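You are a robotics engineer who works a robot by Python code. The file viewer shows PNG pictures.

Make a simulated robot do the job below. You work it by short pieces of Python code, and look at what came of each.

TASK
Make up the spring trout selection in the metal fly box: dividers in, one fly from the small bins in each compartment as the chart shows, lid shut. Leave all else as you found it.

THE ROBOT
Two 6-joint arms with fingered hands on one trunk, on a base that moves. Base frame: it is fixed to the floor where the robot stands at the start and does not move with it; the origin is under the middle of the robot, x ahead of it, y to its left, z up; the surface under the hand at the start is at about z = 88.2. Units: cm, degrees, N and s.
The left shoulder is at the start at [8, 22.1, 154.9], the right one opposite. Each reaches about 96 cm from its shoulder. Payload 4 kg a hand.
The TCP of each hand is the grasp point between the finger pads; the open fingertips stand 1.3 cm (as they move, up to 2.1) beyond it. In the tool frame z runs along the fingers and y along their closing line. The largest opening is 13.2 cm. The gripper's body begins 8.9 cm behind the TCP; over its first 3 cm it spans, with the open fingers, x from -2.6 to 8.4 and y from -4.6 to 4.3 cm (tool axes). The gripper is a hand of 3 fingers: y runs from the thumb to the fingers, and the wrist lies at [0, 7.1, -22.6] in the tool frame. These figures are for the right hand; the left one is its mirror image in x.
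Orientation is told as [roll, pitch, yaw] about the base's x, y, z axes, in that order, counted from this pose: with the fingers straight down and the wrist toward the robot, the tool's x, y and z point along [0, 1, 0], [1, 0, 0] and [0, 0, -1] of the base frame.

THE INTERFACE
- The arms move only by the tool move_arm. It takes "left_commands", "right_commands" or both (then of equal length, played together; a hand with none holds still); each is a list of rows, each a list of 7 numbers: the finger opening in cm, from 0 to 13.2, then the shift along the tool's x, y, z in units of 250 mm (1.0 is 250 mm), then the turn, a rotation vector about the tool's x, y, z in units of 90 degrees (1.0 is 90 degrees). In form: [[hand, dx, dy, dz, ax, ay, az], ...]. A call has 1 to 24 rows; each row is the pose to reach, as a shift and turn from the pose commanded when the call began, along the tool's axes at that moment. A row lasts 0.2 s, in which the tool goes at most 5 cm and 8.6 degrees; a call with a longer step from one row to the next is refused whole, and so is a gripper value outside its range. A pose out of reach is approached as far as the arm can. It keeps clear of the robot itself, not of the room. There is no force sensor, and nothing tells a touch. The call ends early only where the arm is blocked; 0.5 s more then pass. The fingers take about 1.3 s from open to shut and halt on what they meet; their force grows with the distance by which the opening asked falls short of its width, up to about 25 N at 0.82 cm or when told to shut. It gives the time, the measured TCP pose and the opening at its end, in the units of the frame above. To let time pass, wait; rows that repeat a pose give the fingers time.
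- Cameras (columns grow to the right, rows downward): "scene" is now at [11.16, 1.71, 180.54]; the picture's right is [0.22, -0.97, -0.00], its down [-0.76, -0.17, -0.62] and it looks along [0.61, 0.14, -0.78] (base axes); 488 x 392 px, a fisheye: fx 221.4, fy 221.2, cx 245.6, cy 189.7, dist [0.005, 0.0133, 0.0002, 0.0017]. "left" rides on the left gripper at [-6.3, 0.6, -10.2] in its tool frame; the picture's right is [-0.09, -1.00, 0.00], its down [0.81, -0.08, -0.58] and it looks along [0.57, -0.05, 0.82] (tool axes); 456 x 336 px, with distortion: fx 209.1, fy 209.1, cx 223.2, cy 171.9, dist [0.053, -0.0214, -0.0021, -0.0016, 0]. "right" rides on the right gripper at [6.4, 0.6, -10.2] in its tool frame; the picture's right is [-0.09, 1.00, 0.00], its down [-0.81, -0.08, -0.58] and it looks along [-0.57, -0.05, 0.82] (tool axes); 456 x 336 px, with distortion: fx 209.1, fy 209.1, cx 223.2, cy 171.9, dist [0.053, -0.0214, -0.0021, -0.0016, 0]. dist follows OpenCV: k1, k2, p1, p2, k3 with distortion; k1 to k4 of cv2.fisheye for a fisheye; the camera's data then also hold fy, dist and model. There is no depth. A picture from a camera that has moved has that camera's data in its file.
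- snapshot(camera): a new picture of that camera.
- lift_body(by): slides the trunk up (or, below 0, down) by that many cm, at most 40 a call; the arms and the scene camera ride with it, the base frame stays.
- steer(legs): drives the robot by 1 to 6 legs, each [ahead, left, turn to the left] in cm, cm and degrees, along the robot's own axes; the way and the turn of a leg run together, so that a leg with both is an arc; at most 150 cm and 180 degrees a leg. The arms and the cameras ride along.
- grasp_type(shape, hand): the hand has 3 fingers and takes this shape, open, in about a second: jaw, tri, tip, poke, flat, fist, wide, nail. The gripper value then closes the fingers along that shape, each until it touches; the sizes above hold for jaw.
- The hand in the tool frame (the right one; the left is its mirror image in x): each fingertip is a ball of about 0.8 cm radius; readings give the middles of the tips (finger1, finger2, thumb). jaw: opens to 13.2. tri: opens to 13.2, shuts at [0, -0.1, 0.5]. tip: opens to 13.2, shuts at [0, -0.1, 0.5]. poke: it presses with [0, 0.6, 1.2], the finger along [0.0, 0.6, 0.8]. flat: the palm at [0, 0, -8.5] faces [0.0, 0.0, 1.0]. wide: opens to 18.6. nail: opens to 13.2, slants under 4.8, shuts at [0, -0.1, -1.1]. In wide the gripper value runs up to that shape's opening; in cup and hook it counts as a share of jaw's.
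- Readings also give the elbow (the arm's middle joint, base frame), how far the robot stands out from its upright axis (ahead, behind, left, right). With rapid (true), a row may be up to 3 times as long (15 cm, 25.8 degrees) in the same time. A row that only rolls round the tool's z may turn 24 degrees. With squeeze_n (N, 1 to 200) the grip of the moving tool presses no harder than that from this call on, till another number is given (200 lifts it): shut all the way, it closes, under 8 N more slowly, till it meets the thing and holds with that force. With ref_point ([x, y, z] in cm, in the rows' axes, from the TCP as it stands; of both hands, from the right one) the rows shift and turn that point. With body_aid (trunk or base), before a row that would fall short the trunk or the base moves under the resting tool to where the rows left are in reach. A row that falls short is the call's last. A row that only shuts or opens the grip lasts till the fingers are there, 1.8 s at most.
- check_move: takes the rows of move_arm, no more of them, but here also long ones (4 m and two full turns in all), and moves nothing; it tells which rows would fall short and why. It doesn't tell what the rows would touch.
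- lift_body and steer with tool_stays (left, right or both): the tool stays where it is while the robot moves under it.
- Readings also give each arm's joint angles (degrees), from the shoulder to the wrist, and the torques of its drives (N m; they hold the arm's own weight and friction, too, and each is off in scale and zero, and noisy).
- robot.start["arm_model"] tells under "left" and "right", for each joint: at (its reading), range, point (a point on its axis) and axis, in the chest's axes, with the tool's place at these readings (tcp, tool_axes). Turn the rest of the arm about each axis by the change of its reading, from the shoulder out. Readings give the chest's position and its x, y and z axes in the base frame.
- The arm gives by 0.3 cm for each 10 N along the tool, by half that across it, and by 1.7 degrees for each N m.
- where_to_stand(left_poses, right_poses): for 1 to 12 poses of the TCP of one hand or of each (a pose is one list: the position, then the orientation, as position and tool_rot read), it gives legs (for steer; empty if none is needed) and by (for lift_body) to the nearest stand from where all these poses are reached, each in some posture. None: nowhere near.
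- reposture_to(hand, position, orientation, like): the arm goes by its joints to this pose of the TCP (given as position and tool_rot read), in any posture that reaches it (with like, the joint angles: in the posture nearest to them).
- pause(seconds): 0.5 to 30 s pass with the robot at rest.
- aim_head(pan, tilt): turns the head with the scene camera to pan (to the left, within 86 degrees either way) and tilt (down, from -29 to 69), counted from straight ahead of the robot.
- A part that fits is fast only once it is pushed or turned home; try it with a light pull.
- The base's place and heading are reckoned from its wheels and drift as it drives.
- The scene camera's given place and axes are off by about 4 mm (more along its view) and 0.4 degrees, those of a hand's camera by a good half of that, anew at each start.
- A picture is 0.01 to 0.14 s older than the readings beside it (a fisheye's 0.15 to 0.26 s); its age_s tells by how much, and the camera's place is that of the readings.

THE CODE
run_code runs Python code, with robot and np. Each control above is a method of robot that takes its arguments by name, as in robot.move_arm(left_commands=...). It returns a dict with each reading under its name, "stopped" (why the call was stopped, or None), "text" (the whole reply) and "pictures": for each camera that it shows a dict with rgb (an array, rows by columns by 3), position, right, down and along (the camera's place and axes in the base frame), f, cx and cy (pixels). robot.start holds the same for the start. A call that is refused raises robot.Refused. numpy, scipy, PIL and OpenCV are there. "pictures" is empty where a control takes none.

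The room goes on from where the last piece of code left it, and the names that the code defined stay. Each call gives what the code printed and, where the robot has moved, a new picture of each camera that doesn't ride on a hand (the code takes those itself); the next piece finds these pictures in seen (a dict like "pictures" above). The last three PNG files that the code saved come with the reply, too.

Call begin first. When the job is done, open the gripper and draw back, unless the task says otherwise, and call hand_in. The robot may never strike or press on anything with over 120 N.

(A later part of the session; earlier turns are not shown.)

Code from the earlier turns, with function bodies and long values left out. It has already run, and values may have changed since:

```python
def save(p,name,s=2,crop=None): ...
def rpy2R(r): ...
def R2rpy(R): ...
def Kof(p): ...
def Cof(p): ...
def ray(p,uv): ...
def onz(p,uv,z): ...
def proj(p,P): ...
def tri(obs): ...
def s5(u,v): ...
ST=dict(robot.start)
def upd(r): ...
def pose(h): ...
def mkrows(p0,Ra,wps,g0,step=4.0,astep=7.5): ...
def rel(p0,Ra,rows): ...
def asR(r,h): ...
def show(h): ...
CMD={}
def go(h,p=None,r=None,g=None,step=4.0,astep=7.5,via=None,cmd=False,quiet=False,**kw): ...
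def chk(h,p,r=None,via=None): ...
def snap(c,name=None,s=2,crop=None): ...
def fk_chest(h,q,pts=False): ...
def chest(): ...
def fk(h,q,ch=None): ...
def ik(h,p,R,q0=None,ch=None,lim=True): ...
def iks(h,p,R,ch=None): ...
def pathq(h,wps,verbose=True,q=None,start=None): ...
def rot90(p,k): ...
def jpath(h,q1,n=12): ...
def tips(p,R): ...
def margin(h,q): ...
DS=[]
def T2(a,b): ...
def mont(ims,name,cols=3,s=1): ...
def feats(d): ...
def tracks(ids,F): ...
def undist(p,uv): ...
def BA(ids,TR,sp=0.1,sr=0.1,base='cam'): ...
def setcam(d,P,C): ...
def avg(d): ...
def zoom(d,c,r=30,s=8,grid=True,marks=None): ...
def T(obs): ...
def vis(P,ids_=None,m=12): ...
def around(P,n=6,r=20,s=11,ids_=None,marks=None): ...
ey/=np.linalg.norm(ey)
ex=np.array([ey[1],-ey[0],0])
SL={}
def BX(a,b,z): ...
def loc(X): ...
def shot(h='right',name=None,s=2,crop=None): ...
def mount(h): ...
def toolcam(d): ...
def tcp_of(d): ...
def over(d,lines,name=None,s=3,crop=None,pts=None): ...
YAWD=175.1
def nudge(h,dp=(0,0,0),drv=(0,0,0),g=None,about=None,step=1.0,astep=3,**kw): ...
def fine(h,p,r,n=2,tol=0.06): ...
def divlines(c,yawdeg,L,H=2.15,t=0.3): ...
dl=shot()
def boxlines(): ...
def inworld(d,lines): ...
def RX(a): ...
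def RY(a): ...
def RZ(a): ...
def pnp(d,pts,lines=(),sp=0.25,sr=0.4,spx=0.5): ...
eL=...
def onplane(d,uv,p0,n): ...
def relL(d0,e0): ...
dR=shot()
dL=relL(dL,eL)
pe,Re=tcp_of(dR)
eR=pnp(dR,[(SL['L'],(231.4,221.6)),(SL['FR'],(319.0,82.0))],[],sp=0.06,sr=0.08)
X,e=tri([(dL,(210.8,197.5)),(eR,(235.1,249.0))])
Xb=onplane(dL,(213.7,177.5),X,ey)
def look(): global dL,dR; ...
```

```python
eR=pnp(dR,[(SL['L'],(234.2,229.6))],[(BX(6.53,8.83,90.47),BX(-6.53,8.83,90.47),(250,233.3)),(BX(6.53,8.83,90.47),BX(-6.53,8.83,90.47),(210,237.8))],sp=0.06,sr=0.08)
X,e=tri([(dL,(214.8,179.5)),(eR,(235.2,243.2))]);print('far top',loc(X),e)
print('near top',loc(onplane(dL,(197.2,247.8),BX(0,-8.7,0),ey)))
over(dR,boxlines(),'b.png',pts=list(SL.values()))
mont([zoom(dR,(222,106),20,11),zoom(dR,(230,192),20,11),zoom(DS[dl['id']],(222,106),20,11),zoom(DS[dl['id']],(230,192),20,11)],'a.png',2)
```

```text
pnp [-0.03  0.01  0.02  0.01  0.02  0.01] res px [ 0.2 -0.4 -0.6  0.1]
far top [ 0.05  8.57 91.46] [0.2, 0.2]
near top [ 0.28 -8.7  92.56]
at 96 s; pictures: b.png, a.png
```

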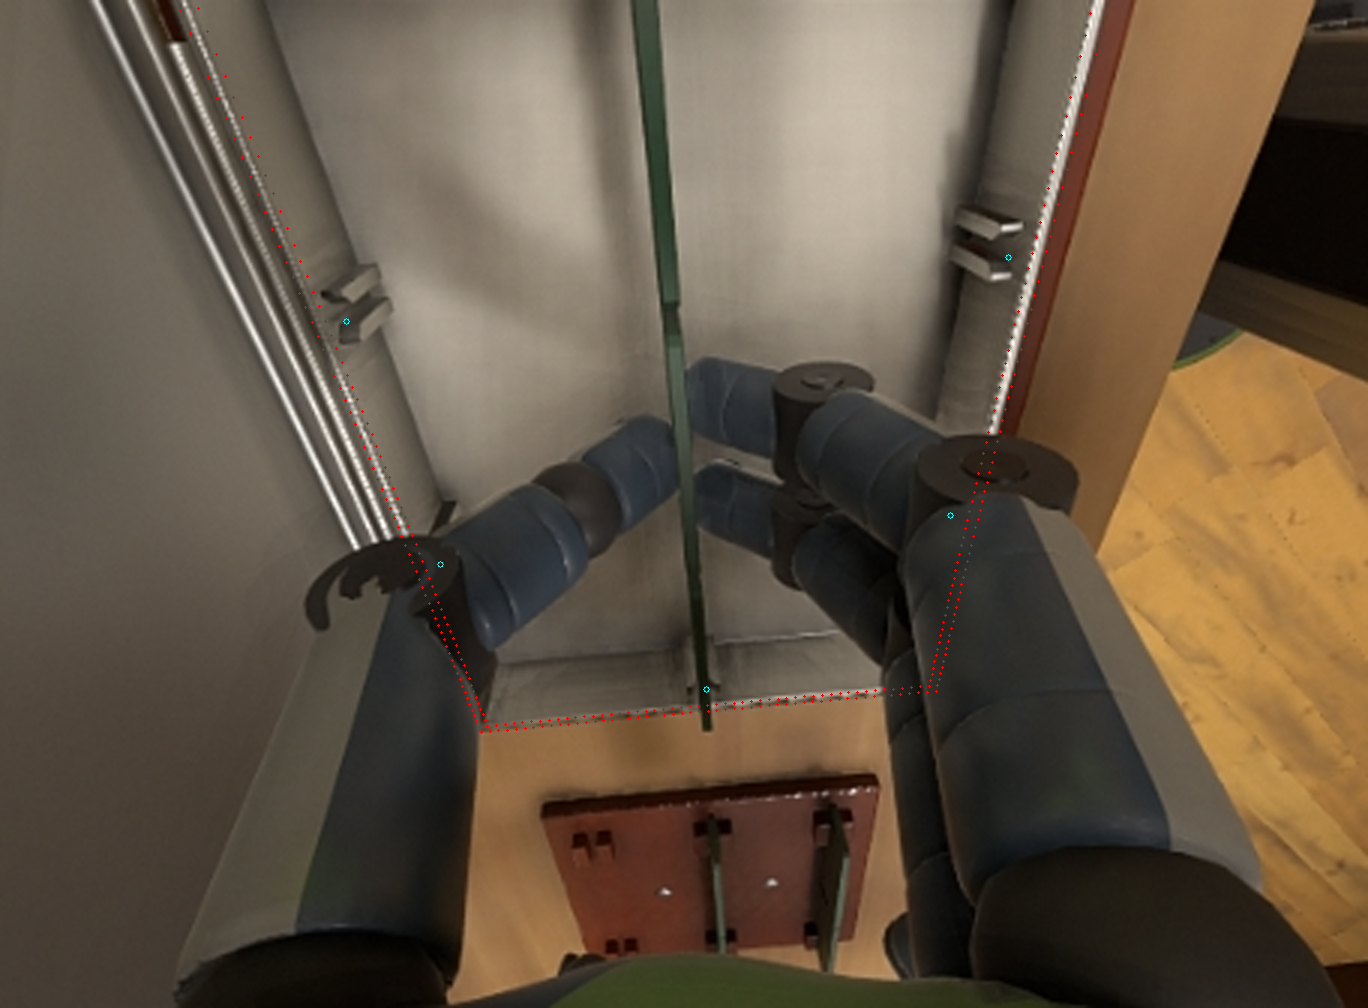

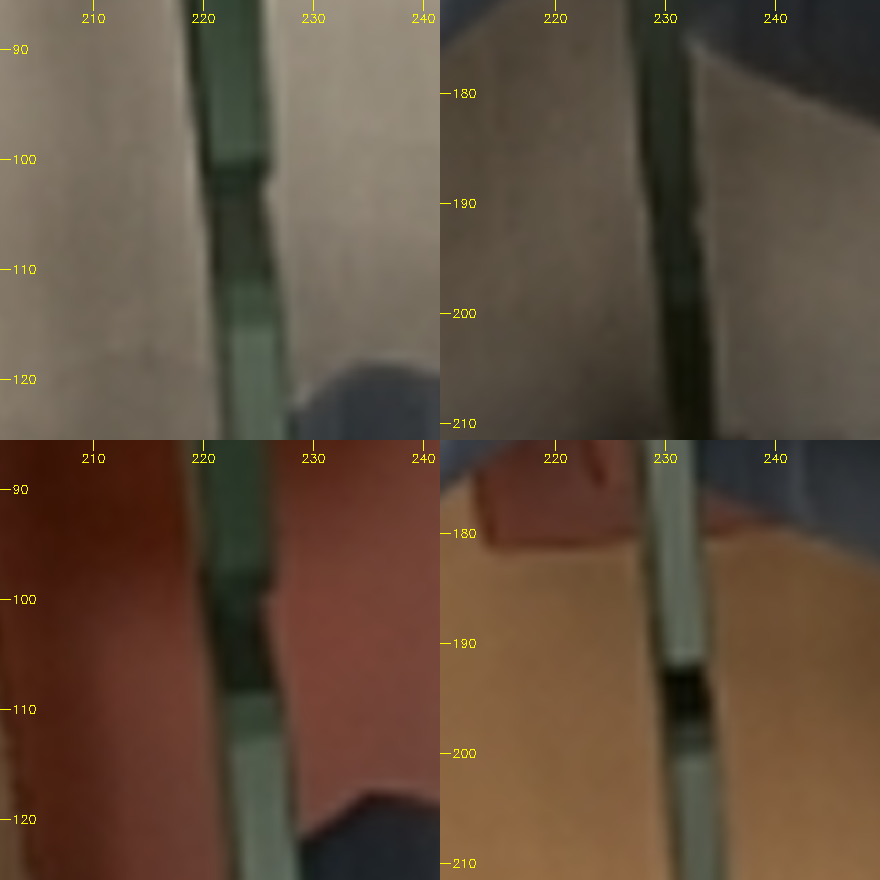

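```python
nudge('right',0.17*ey-0.08*ex+[0,0,0.08],quiet=True)
look()
nudge('right',[0,0,0],ex*1.8,about=BX(0,8.6,90.0),astep=0.6)
look()
```

```text
tcp [ 0.19 -0.03 91.59] [  0.095  -3.07  176.322]
right p [69.07 11.85 91.54] r [ -1.9  -3.3 176.4] w 0.0 q [-12.7, 0.6, 0.0, 87.8, -10.6, -53.0, -159.2] stop None
tcp [ 0.24  0.06 91.51] [ -1.927  -3.349 176.417]
at 99 s; pictures: scene, a.png
```

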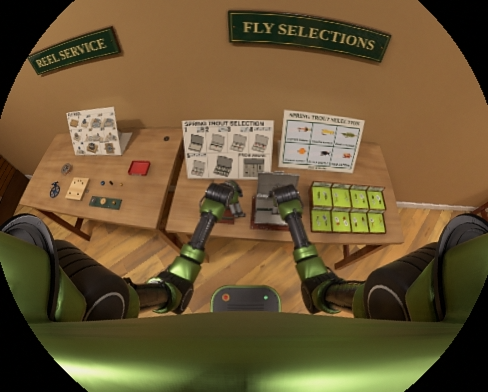

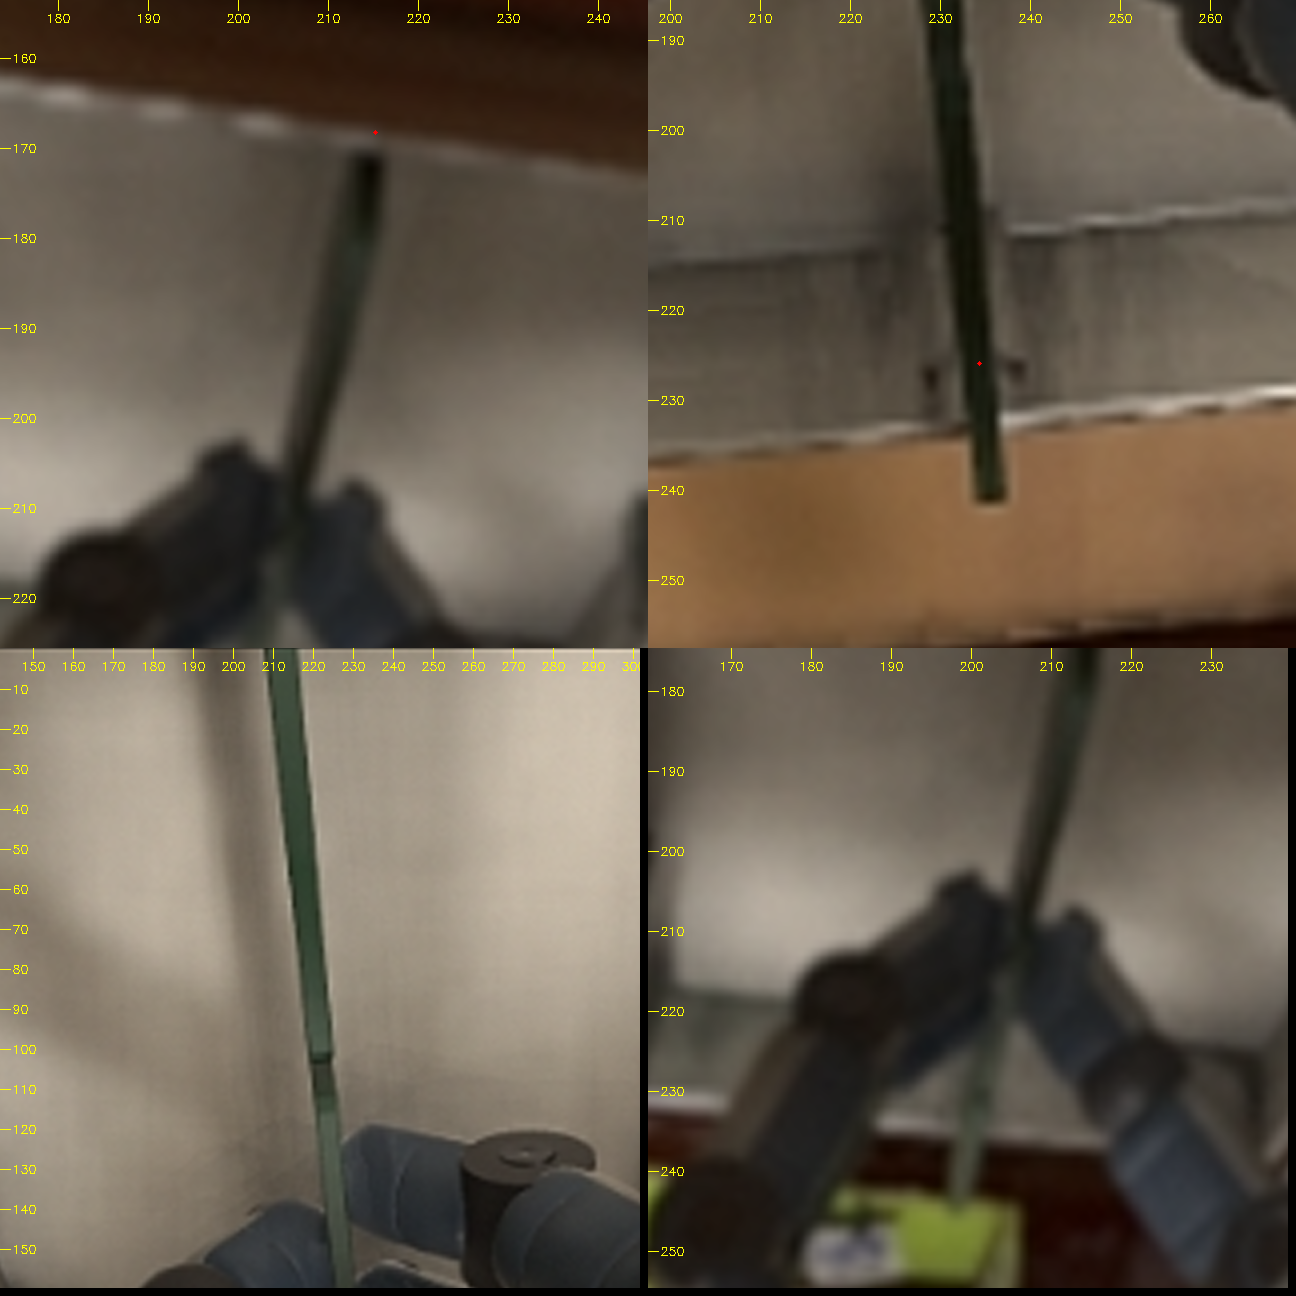

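```python
eR=pnp(dR,[(SL['L'],(233.8,227.2))],[],sp=0.06,sr=0.08)
X,e=tri([(dL,(214.0,178.5)),(eR,(235.6,241.2))]);print('far top',loc(X),e)
print('near top',loc(onplane(dL,(198.2,245.2),BX(0,-8.6,0),ey)))
print(loc(onz(eR,(212.6,5),92.0)[0]),loc(onz(eR,(222,108),91.8)[0]))
print('R slot in left',proj(dL,[SL['R'],BX(0,-8.6,92.1)]))
over(dR,boxlines(),'b.png',pts=list(SL.values()))
```

```text
pnp [-0.04 -0.04 -0.05 -0.03  0.01  0.02] res px [ 0.2 -0.4]
far top [-0.03  8.66 91.42] [0.3, 0.4]
near top [ 0.38 -8.6  92.19]
[ 0.26 -6.67 92.  ] [ 0.23 -2.82 91.8 ]
R slot in left [[197.445 230.968]
 [195.78  244.345]]
at 99 s; pictures: b.png
```

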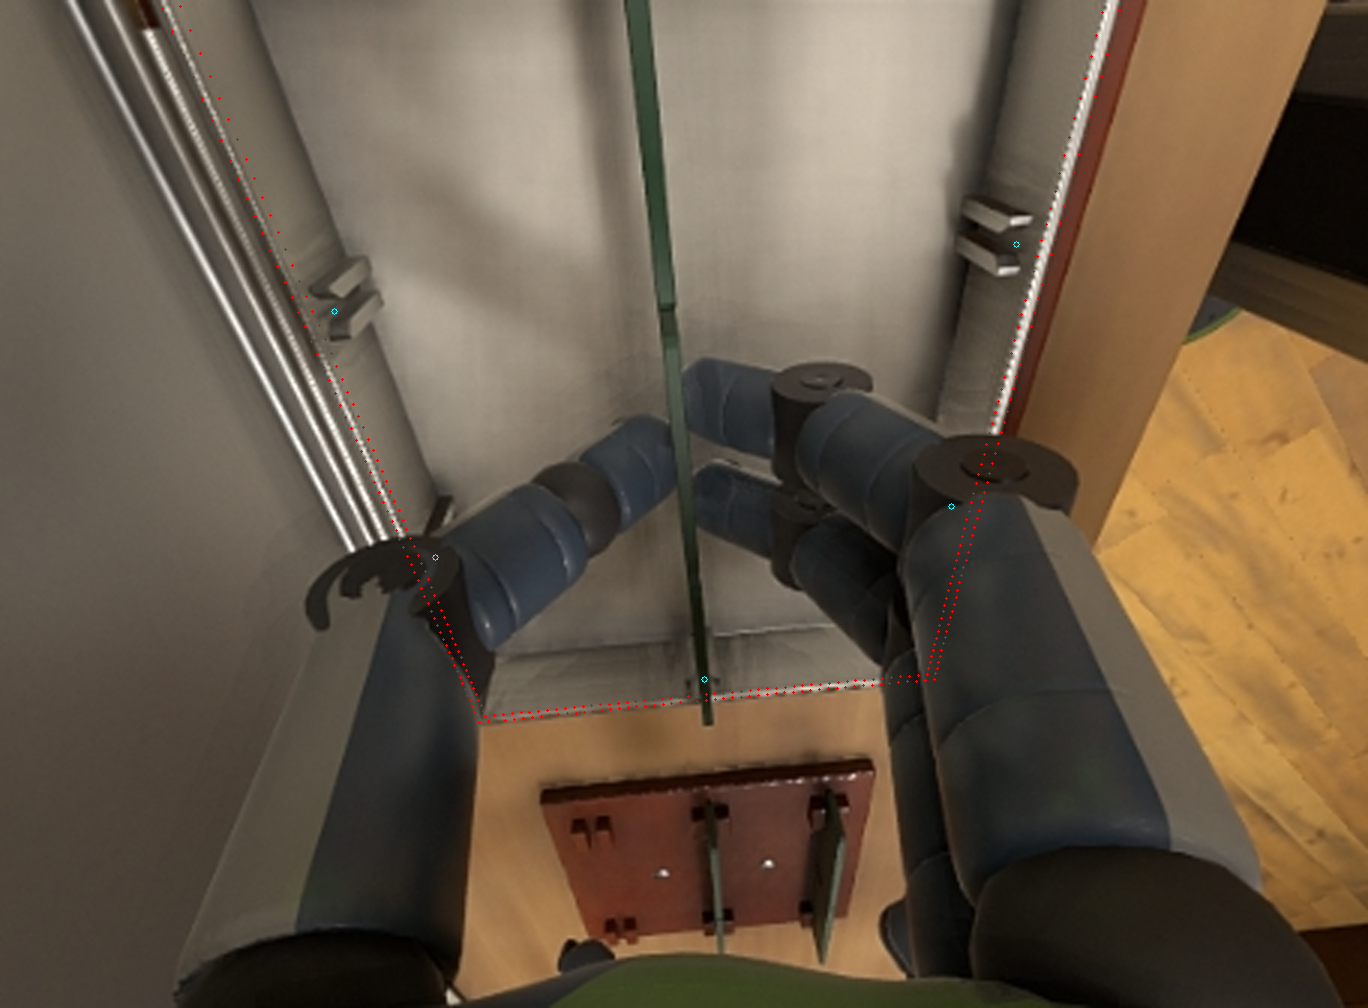

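```python
nudge('right',-0.17*ex+[0,0,0.08],[0,0,-0.5],quiet=True)
look()
```

```text
tcp [ 0.02  0.04 91.43] [ -1.811  -3.47  175.893]
at 100 s; pictures: scene, a.png
```

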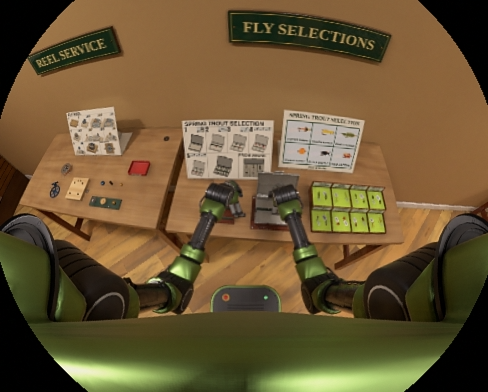

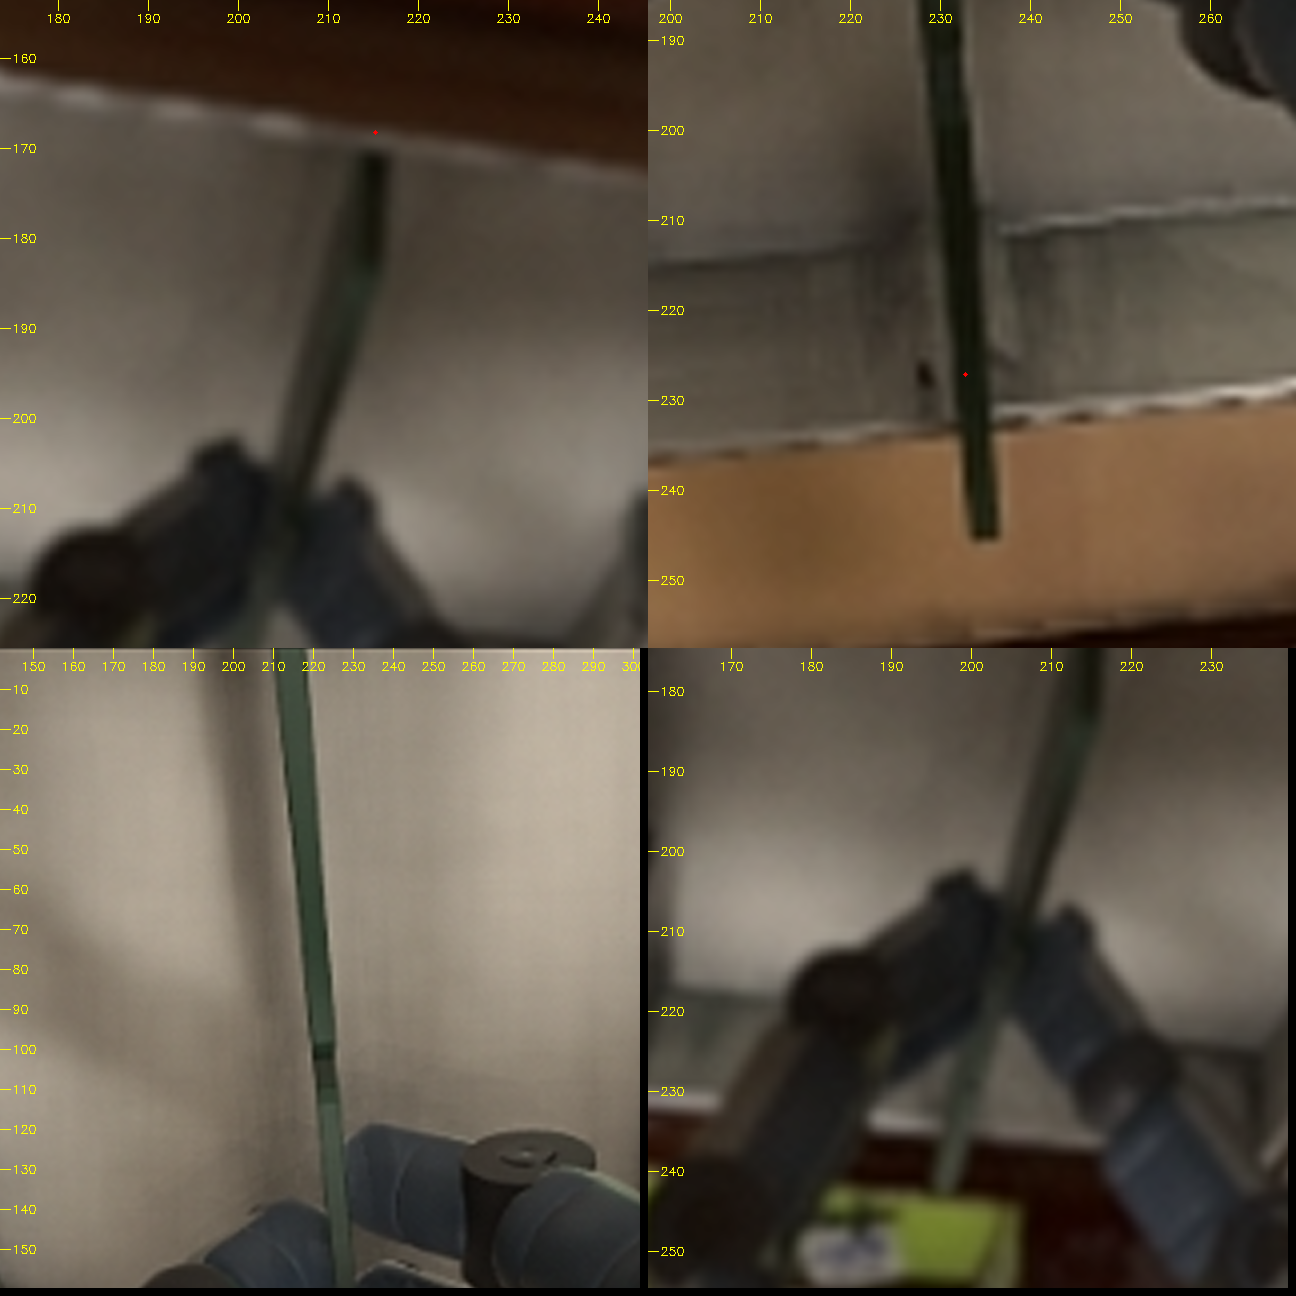

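```python
nudge('right',[0,0,-0.8],step=0.2,quiet=True)
look()
nudge('right',[0,0,-0.6],step=0.2,quiet=True)
look()
```

```text
tcp [-0.02 -0.01 90.7 ] [ -1.865  -3.431 175.914]
tcp [-0.01 -0.1  89.98] [ -1.91   -3.415 175.965]
at 103 s; pictures: scene, a.png
```

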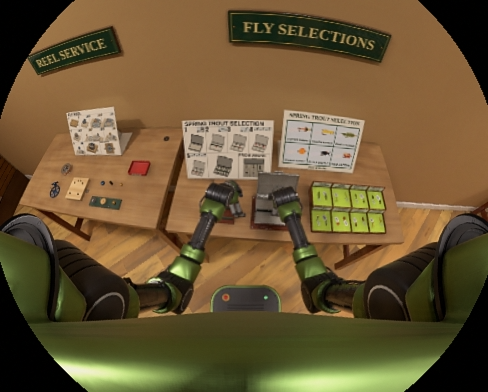

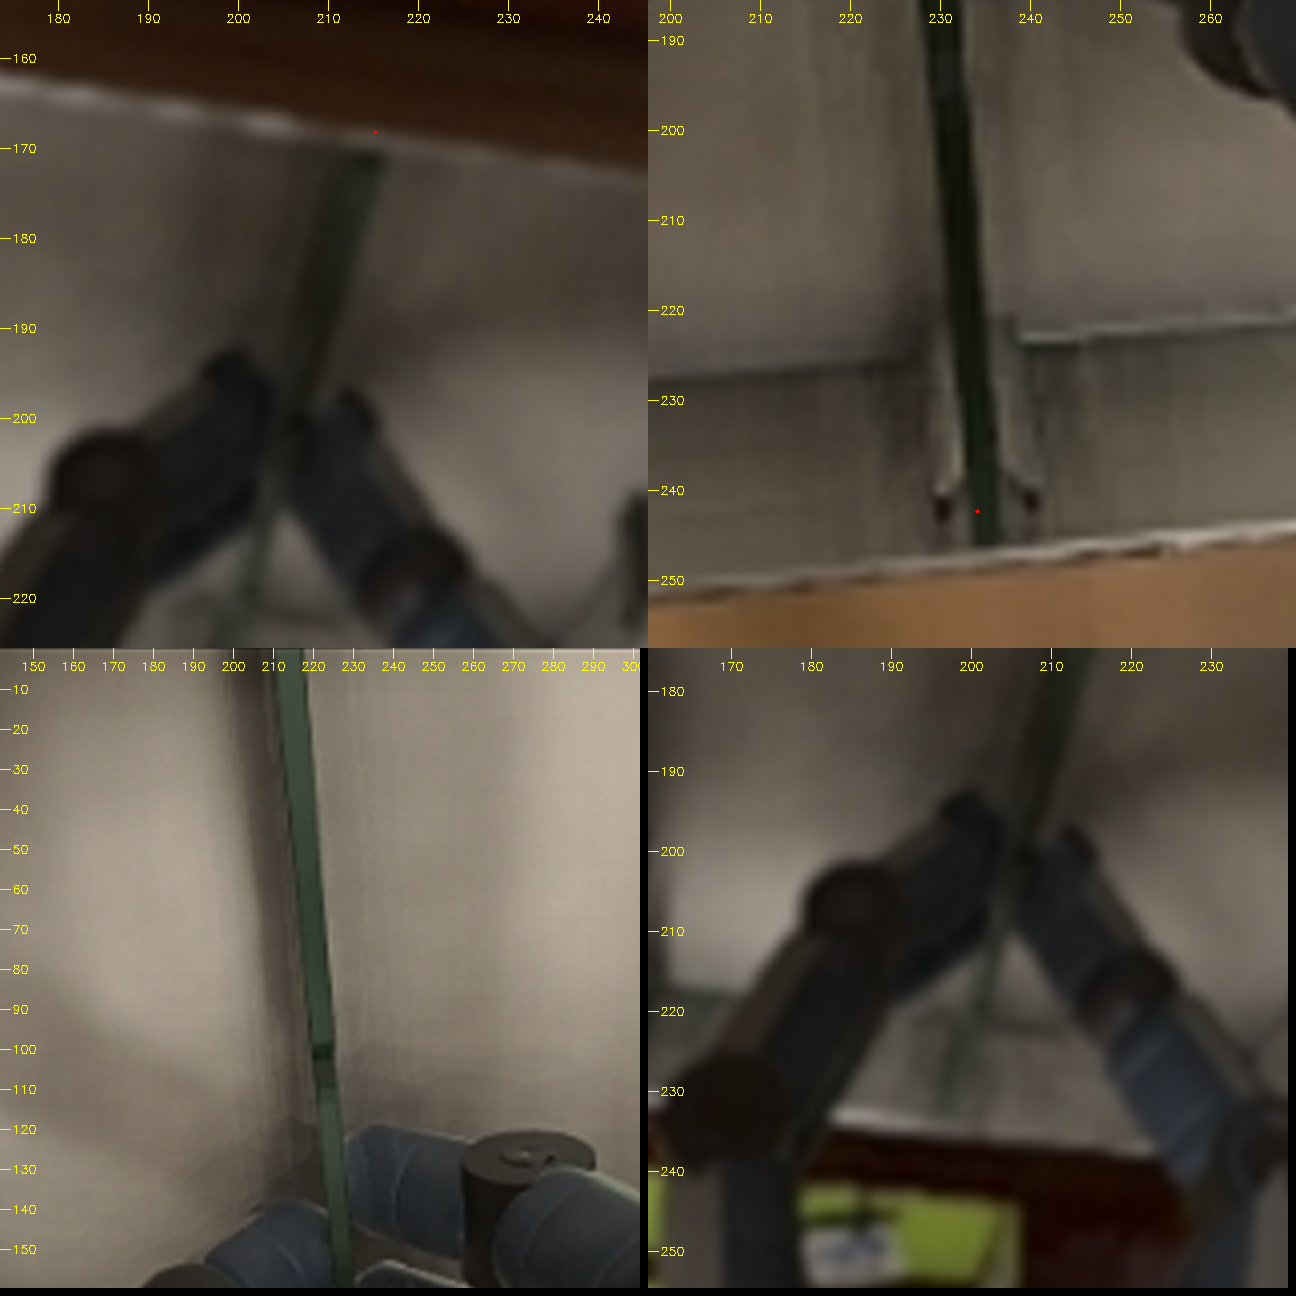

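```python
nudge('right',[0,0,-0.4],step=0.2,quiet=True)
look()
go('right',g=2.0,cmd=True);upd(robot.pause(seconds=0.5))
nudge('right',[0,0,4],step=1.5,quiet=True)
go('right',BX(0,-4,95),[0,0,175.46],g=4,cmd=True);upd(robot.pause(seconds=0.5))
d=shot();over(d,[[BX(0,-8.6,90.3),BX(0,8.6,90.3)]],'b.png',pts=list(SL.values()))
```

```text
tcp [ 0.01 -0.07 89.76] [ -1.846  -3.468 175.942]
right p [68.8  11.72 89.62] r [ -1.9  -3.5 175.9] w 1.93 q [-12.8, 0.8, 0.0, 84.6, -11.3, -50.1, -157.8] stop None
right p [68.71  7.62 94.81] r [ -0.3  -0.1 175.9] w 3.9 q [-8.2, -3.0, 0.0, 97.0, -9.5, -54.9, -164.7] stop None
at 109 s; pictures: scene, a.png, b.png
```

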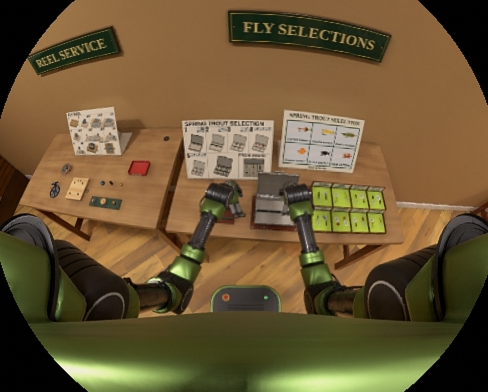

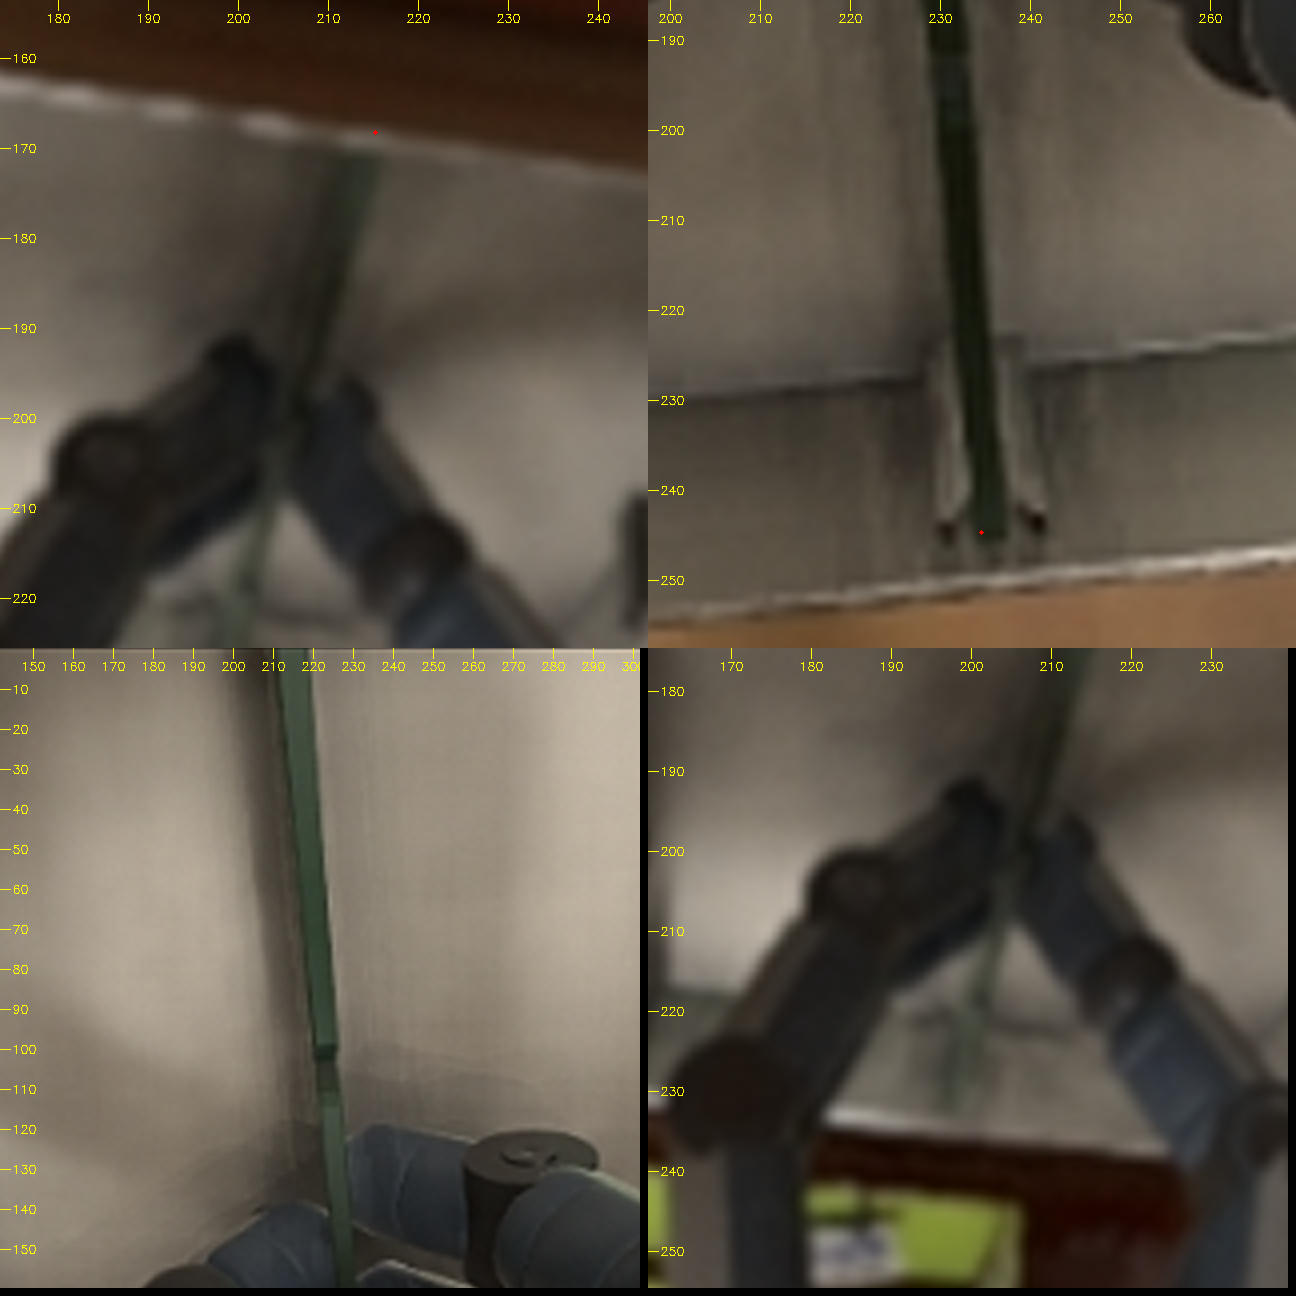

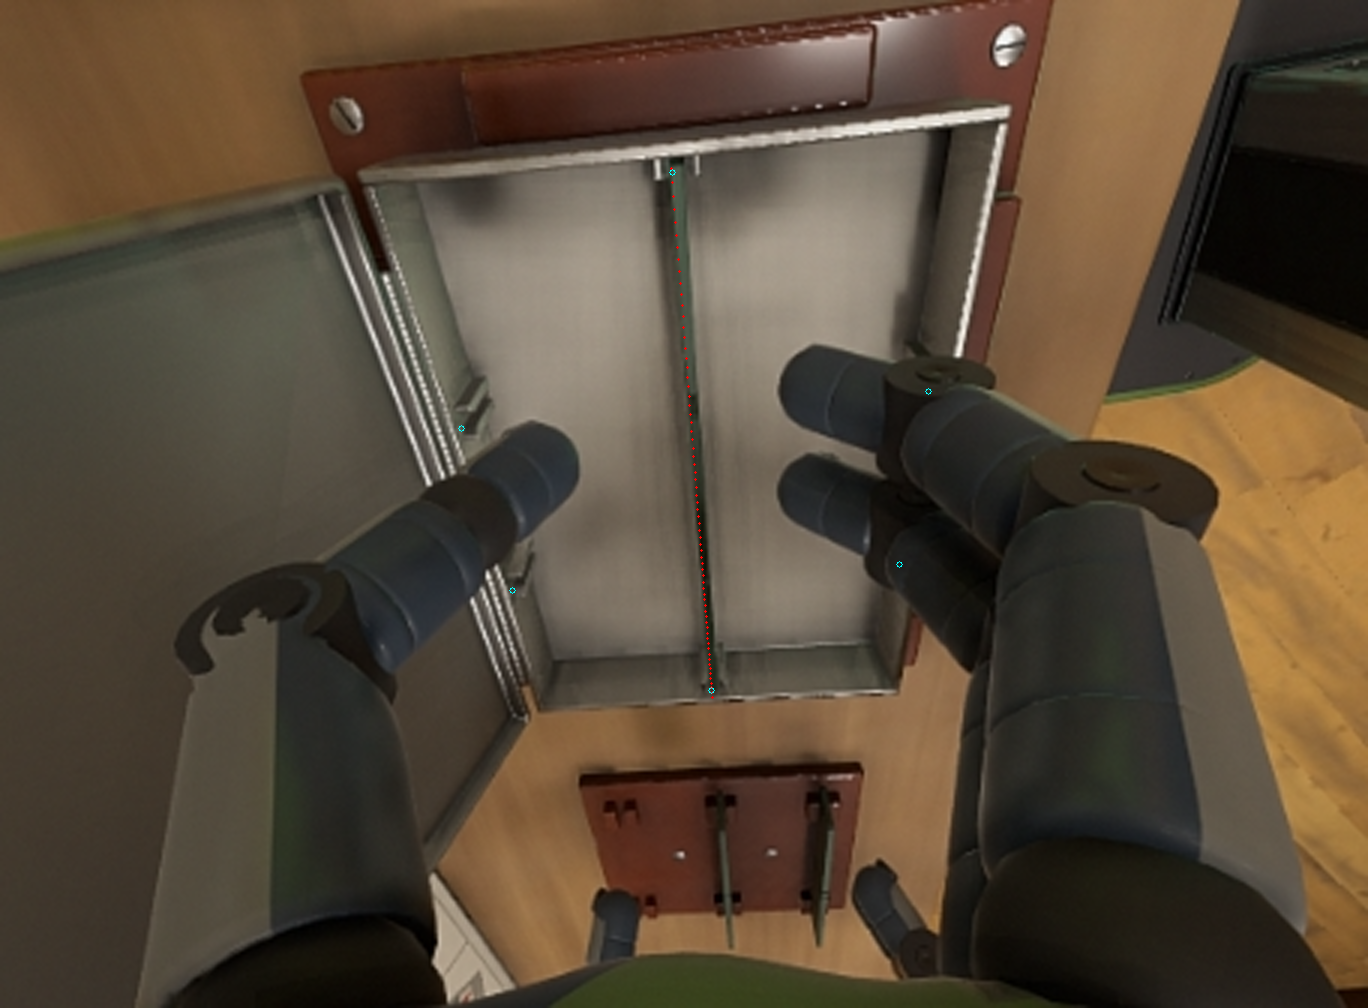

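```python
LOBS=CMD['left']
pathq('left',[([66,40,104],RX(-18)@rpy2R([0,0,-178])),([60,58,108],RX(-18)@rpy2R([0,0,-140]))])
go('left',[60,58,108],RX(-18)@rpy2R([0,0,-140]),via=[([66,40,104],RX(-18)@rpy2R([0,0,-178]))],cmd=True)
go('right',g=0,cmd=True,squeeze_n=20,quiet=True);upd(robot.pause(seconds=0.5))
def press(P,r,ztop,depth=0.45,h='right'):
    go(h,[P[0],P[1],ztop+2.5],r,cmd=True,quiet=True,step=2.5)
    pe,Re=tcp_of(shot());nudge(h,[P[0]-pe[0],P[1]-pe[1],ztop+1.7-pe[2]],quiet=True)
    t0=np.array(ST[h+'_joint torques']);z0=tcp_of(shot())[0][2];zc=CMD[h][0][2]
    out=[]
    for k in range(3):
        nudge(h,[0,0,-(0.5+depth)/3],quiet=True,step=0.2);out.append((round(z0+CMD[h][0][2]-zc,2),round(tcp_of(shot())[0][2],2),(np.array(ST[h+'_joint torques'])-t0)[[1,3]].round(1).tolist()))
    print(out)
    d=DS[-1];nudge(h,[0,0,2.2],quiet=True);return d
a=press(BX(0,-5.6,0),[0,0,173],90.1)
b=press(BX(0,5.6,0),[0,0,175.5],90.1)
mont([a,b],'a.png',2,1.5)
```

```text
left worst 0 min [ -16.   -8.    0.   95.    2.  -86. -172.] max [  25.   -1.    0.  122.   13.  -52. -156.] end [  25.   -6.    0.  122.    4.  -86. -159.]
left p [ 60.09  58.23 107.99] r [  13.8  -11.5 -141.6] w 8.07 q [25.6, -6.3, 0.0, 123.0, 4.2, -85.8, -160.1] stop None
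[(np.float64(91.61), np.float64(91.5), [0.2, -0.3]), (np.float64(91.29), np.float64(91.45), [-0.6, -1.2]), (np.float64(90.97), np.float64(91.41), [-3.5, -3.8])]
[(np.float64(91.5), np.float64(91.53), [-0.3, -0.5]), (np.float64(91.18), np.float64(91.49), [-2.3, -2.7]), (np.float64(90.87), np.float64(91.28), [-4.2, -3.7])]
at 129 s; pictures: scene, a.png
```

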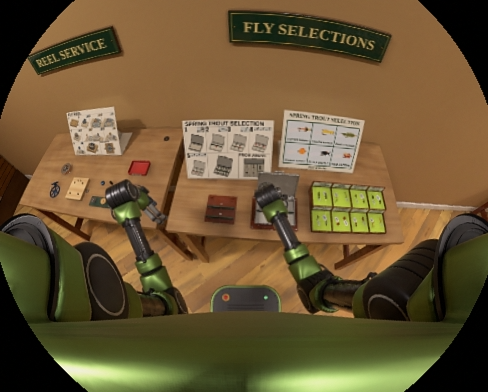

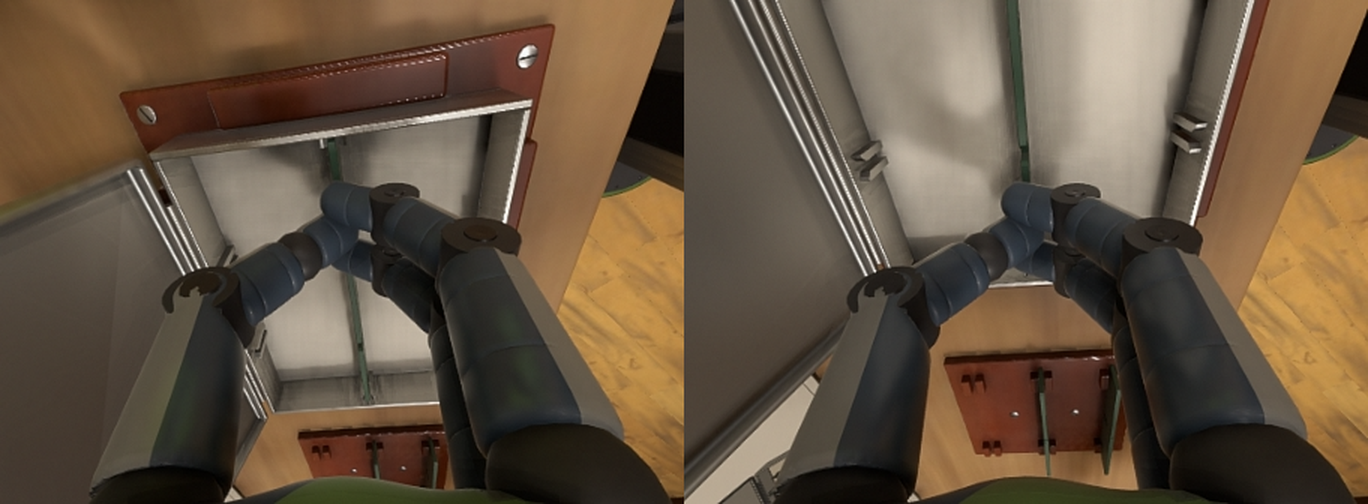

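```python
ua=np.array([np.sin(np.radians(4.9)),np.cos(np.radians(4.9)),0])
MC=np.array([70.94,36.75,89.95]);gp=MC-2.7*ua
go('right',[gp[0],gp[1],94],[0,0,YAWD],via=[([69.5,20,95],[0,0,175])],cmd=True,g=2.5,step=3)
fine('right',[gp[0],gp[1],92.5],[0,0,YAWD],n=1)
nudge('right',[0,0,-2.7])
d=fine('right',[gp[0],gp[1],89.8],[0,0,YAWD],n=1,tol=0.1)
over(d,divlines(MC,4.9,12.65),'a.png');print(ST['right_fingertips'])
```

```text
right p [70.91 34.19 94.  ] r [  0.    0.1 175.2] w 2.62 q [-39.8, 18.6, 0.0, 68.2, -31.5, -59.9, -125.6] stop None
fine err [0.06 0.02 0.08] [-0.17  0.13 -0.12]
right p [70.7  34.1  89.73] r [ -0.1   0.2 175.3] w 2.62 q [-39.9, 19.8, 0.0, 59.1, -34.4, -53.3, -120.5] stop None
fine err [-0.04  0.2   0.07] [-0.16  0.11 -0.19]
[[1.25, 1.9, 0.56], [-1.21, 1.98, 0.47], [0.0, -2.17, 0.36]]
at 136 s; pictures: scene, a.png
```

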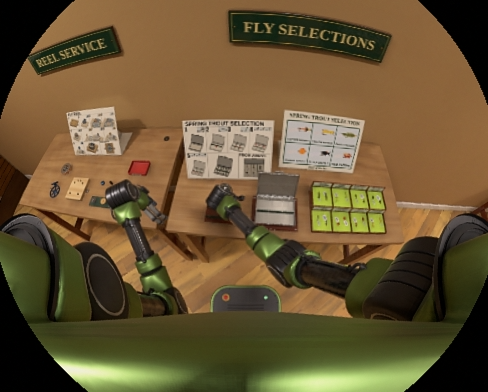

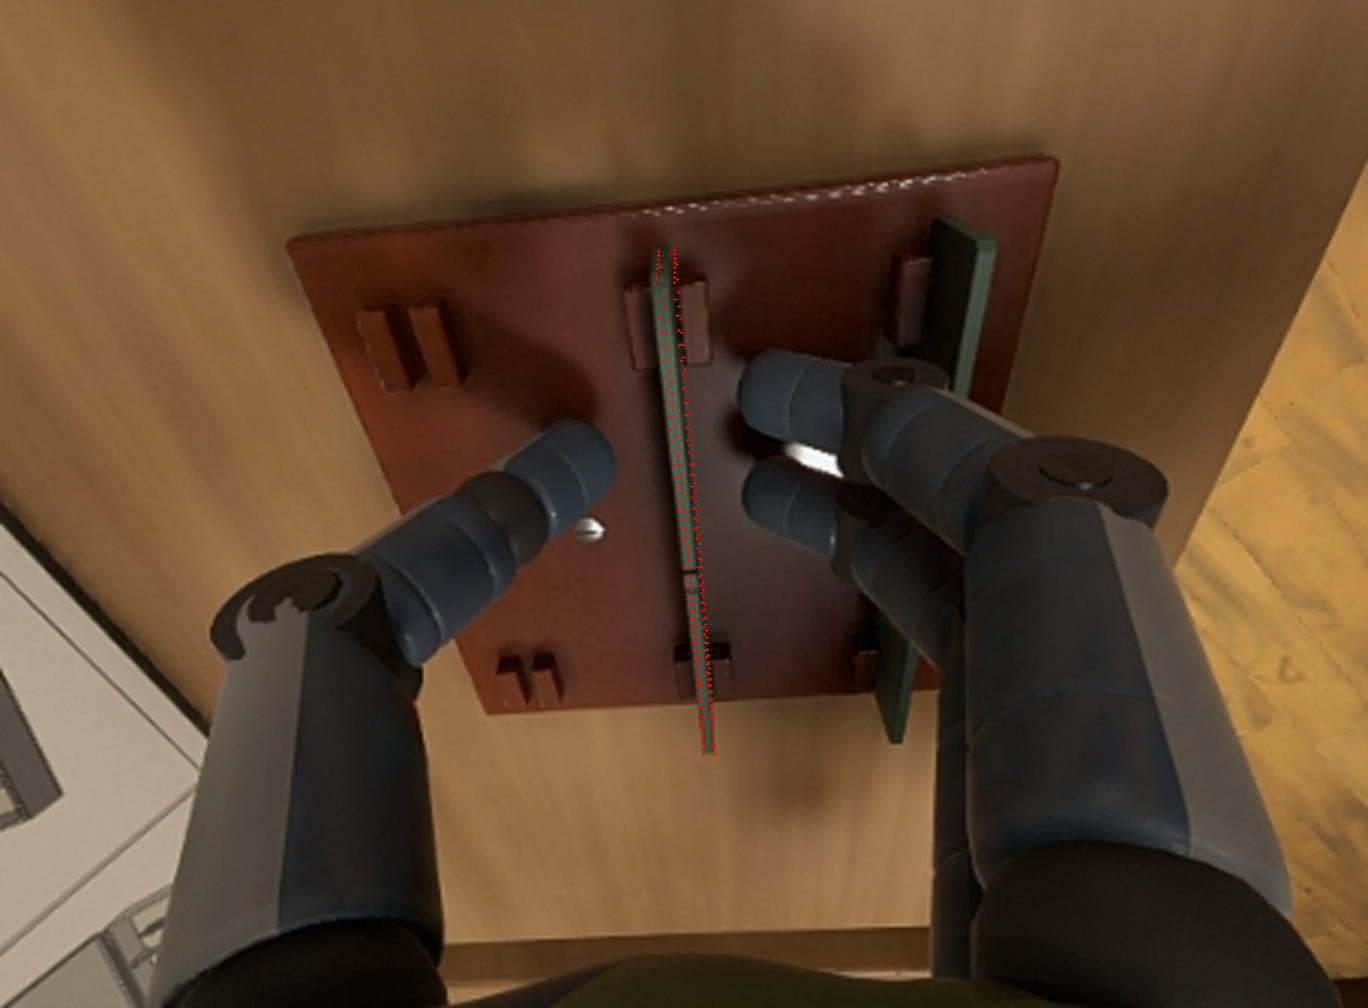

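```python
dpre=d
nudge('right',[0.1,0.1,0],quiet=True);dpre=shot()
go('right',g=0,cmd=True,squeeze_n=15,quiet=True);upd(robot.pause(seconds=0.6))
nudge('right',[0,0,1.5],step=0.5,quiet=True)
nudge('right',[0,0,3.5],step=1)
dl=shot();print(ST['right_fingertips'])
pe,Re=tcp_of(dpre)
DIVT=[[Re.T@(p-pe) for p in ln] for ln in divlines(MC,4.9,12.65,2.05)];print(np.array(DIVT))
mont([over(toolcam(dpre),DIVT,crop=(170,60,280,270),s=5),over(toolcam(dl),DIVT,crop=(170,60,280,270),s=5)],'a.png',2)
pathq('right',[([67,22,96],[0,0,135]),(BX(-2.7,-2.94,94),[0,0,85.46])])
```

```text
right p [70.61 34.08 94.58] r [ -0.1  -0.1 175.2] w 0.12 q [-39.8, 17.9, 0.0, 70.6, -30.9, -61.4, -126.7] stop None
[[1.22, 0.78, 0.51], [-1.14, 0.86, 0.48], [0.02, -0.67, 0.32]]
[[[ 3.516  0.275 -0.164]
  [-9.134  0.25  -0.131]
  [-9.129  0.254  1.919]
  [ 3.521  0.279  1.886]
  [ 3.516  0.275 -0.164]]

 [[ 3.517 -0.025 -0.164]
  [-9.133 -0.05  -0.13 ]
  [-9.128 -0.046  1.92 ]
  [ 3.522 -0.021  1.886]
  [ 3.517 -0.025 -0.164]]]
right worst 0 min [ -39.    7.    0.   72.  -40. -105. -122.] max [-18.  16.   0.  85. -33. -65. -73.] end [ -18.    8.    0.   83.  -38. -105.  -73.]
at 141 s; pictures: scene, a.png
```

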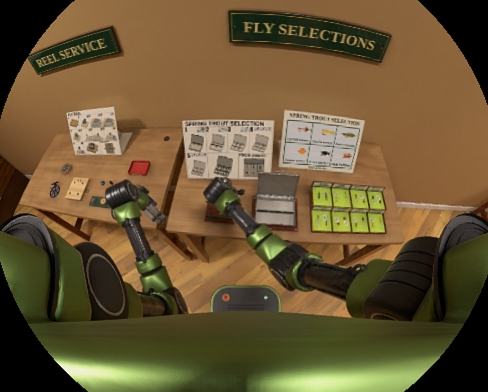

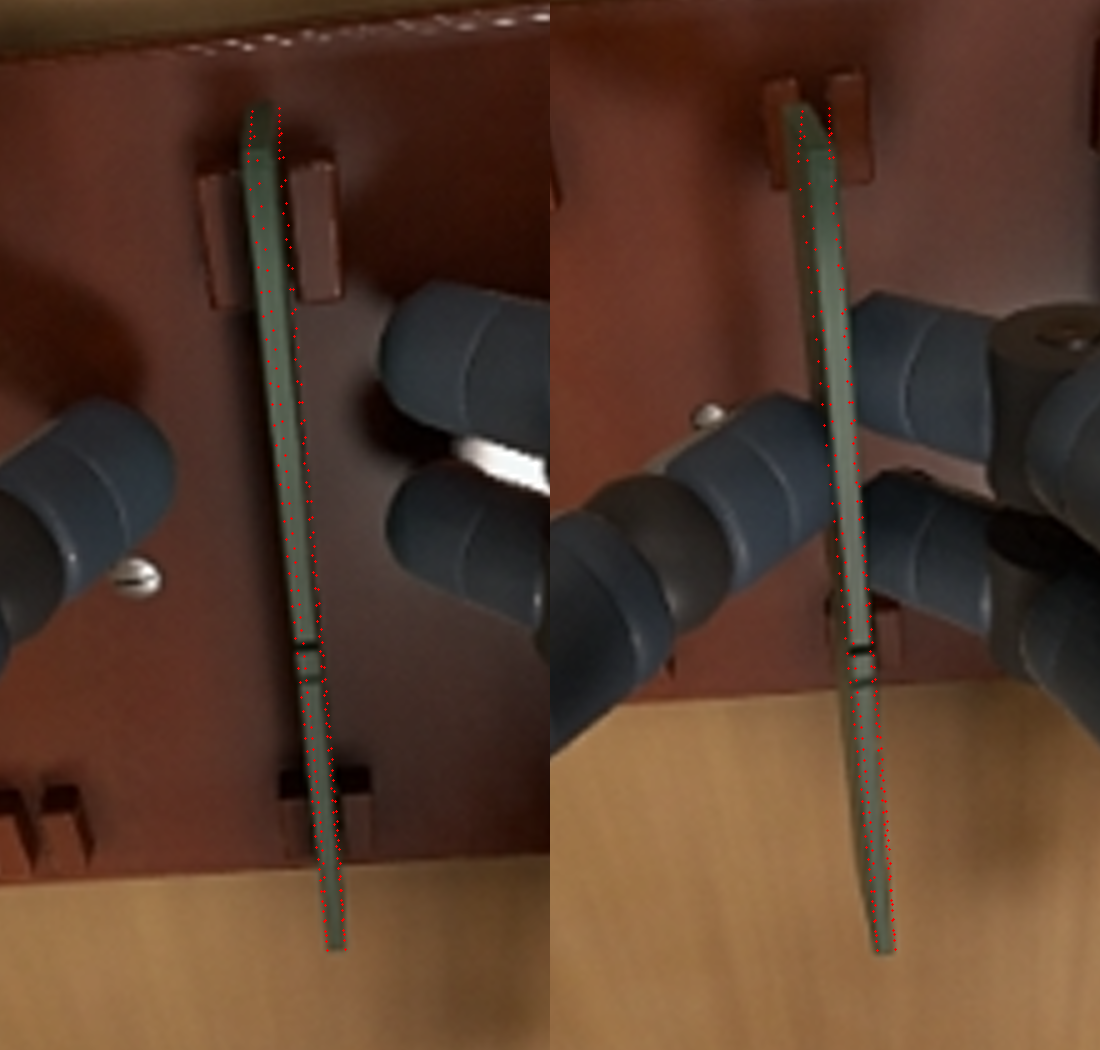

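```python
def held_frame(d,nt,nb,ft,zt=-0.16,H=2.05):
    tc=toolcam(d)
    A=onz(tc,nt,zt)[0];B=onz(tc,nb,zt+H)[0];Cf=onz(tc,ft,zt)[0]
    u=(Cf-A);L=np.linalg.norm(u);u/=L;w=A-B;w-=u*(w@u);w/=np.linalg.norm(w)
    print('near top',A,'near bot',B,'far top',Cf,'L',L)
    return A,np.array([u,np.cross(w,u),w]).T   # origin near top; axes: along(back), left, up
HF=held_frame(dl,(223.6,89.2),(218.8,80.2),(236.4,250.2))
def hand_for(HF,a,b,z,pitch=0,dyaw=0):
    Bm=np.array([ex,ey,[0,0,1]]).T@RZ(dyaw)@RY(-pitch)   # pitch>0: far end up
    R=Bm@HF[1].T;return BX(a,b,z)-R@HF[0],R
p,R=hand_for(HF,-6.2,-2.94,93.6,3);print(p,R2rpy(R))
pathq('right',[([67,22,96],[0,0,135]),(p+[0,0,1],R)])
go('right',p+[0,0,1],R,via=[([67,22,96],[0,0,135])],cmd=True,step=2.5,astep=6)
nudge('right',[0,0,-1]);d=fine('right',p,R,n=1,tol=0.1)
over(d,boxlines(),'a.png',pts=list(SL.values()))
```

```text
near top [ 3.615  0.199 -0.16 ] near bot [ 3.608 -0.078  1.89 ] far top [-9.172  0.067 -0.16 ] L 12.7882130363385
[66.078  8.896 93.609] [-3.106 -7.652 86.456]
right worst 0 min [ -39.    4.    0.   72.  -39. -100. -122.] max [-14.  16.   0.  89. -32. -65. -75.] end [ -14.    4.    0.   89.  -32. -100.  -75.]
right p [66.28  8.88 94.45] r [-3.2 -7.6 86.8] w 0.12 q [-14.2, 3.8, 0.0, 89.8, -32.1, -99.9, -74.9] stop None
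right p [66.28  8.89 93.43] r [-3.2 -7.6 86.8] w 0.12 q [-14.2, 3.9, 0.0, 87.9, -31.9, -98.4, -74.0] stop None
fine err [-0.04  0.01 -0.14] [0.06 0.11 0.18]
at 147 s; pictures: scene, a.png
```

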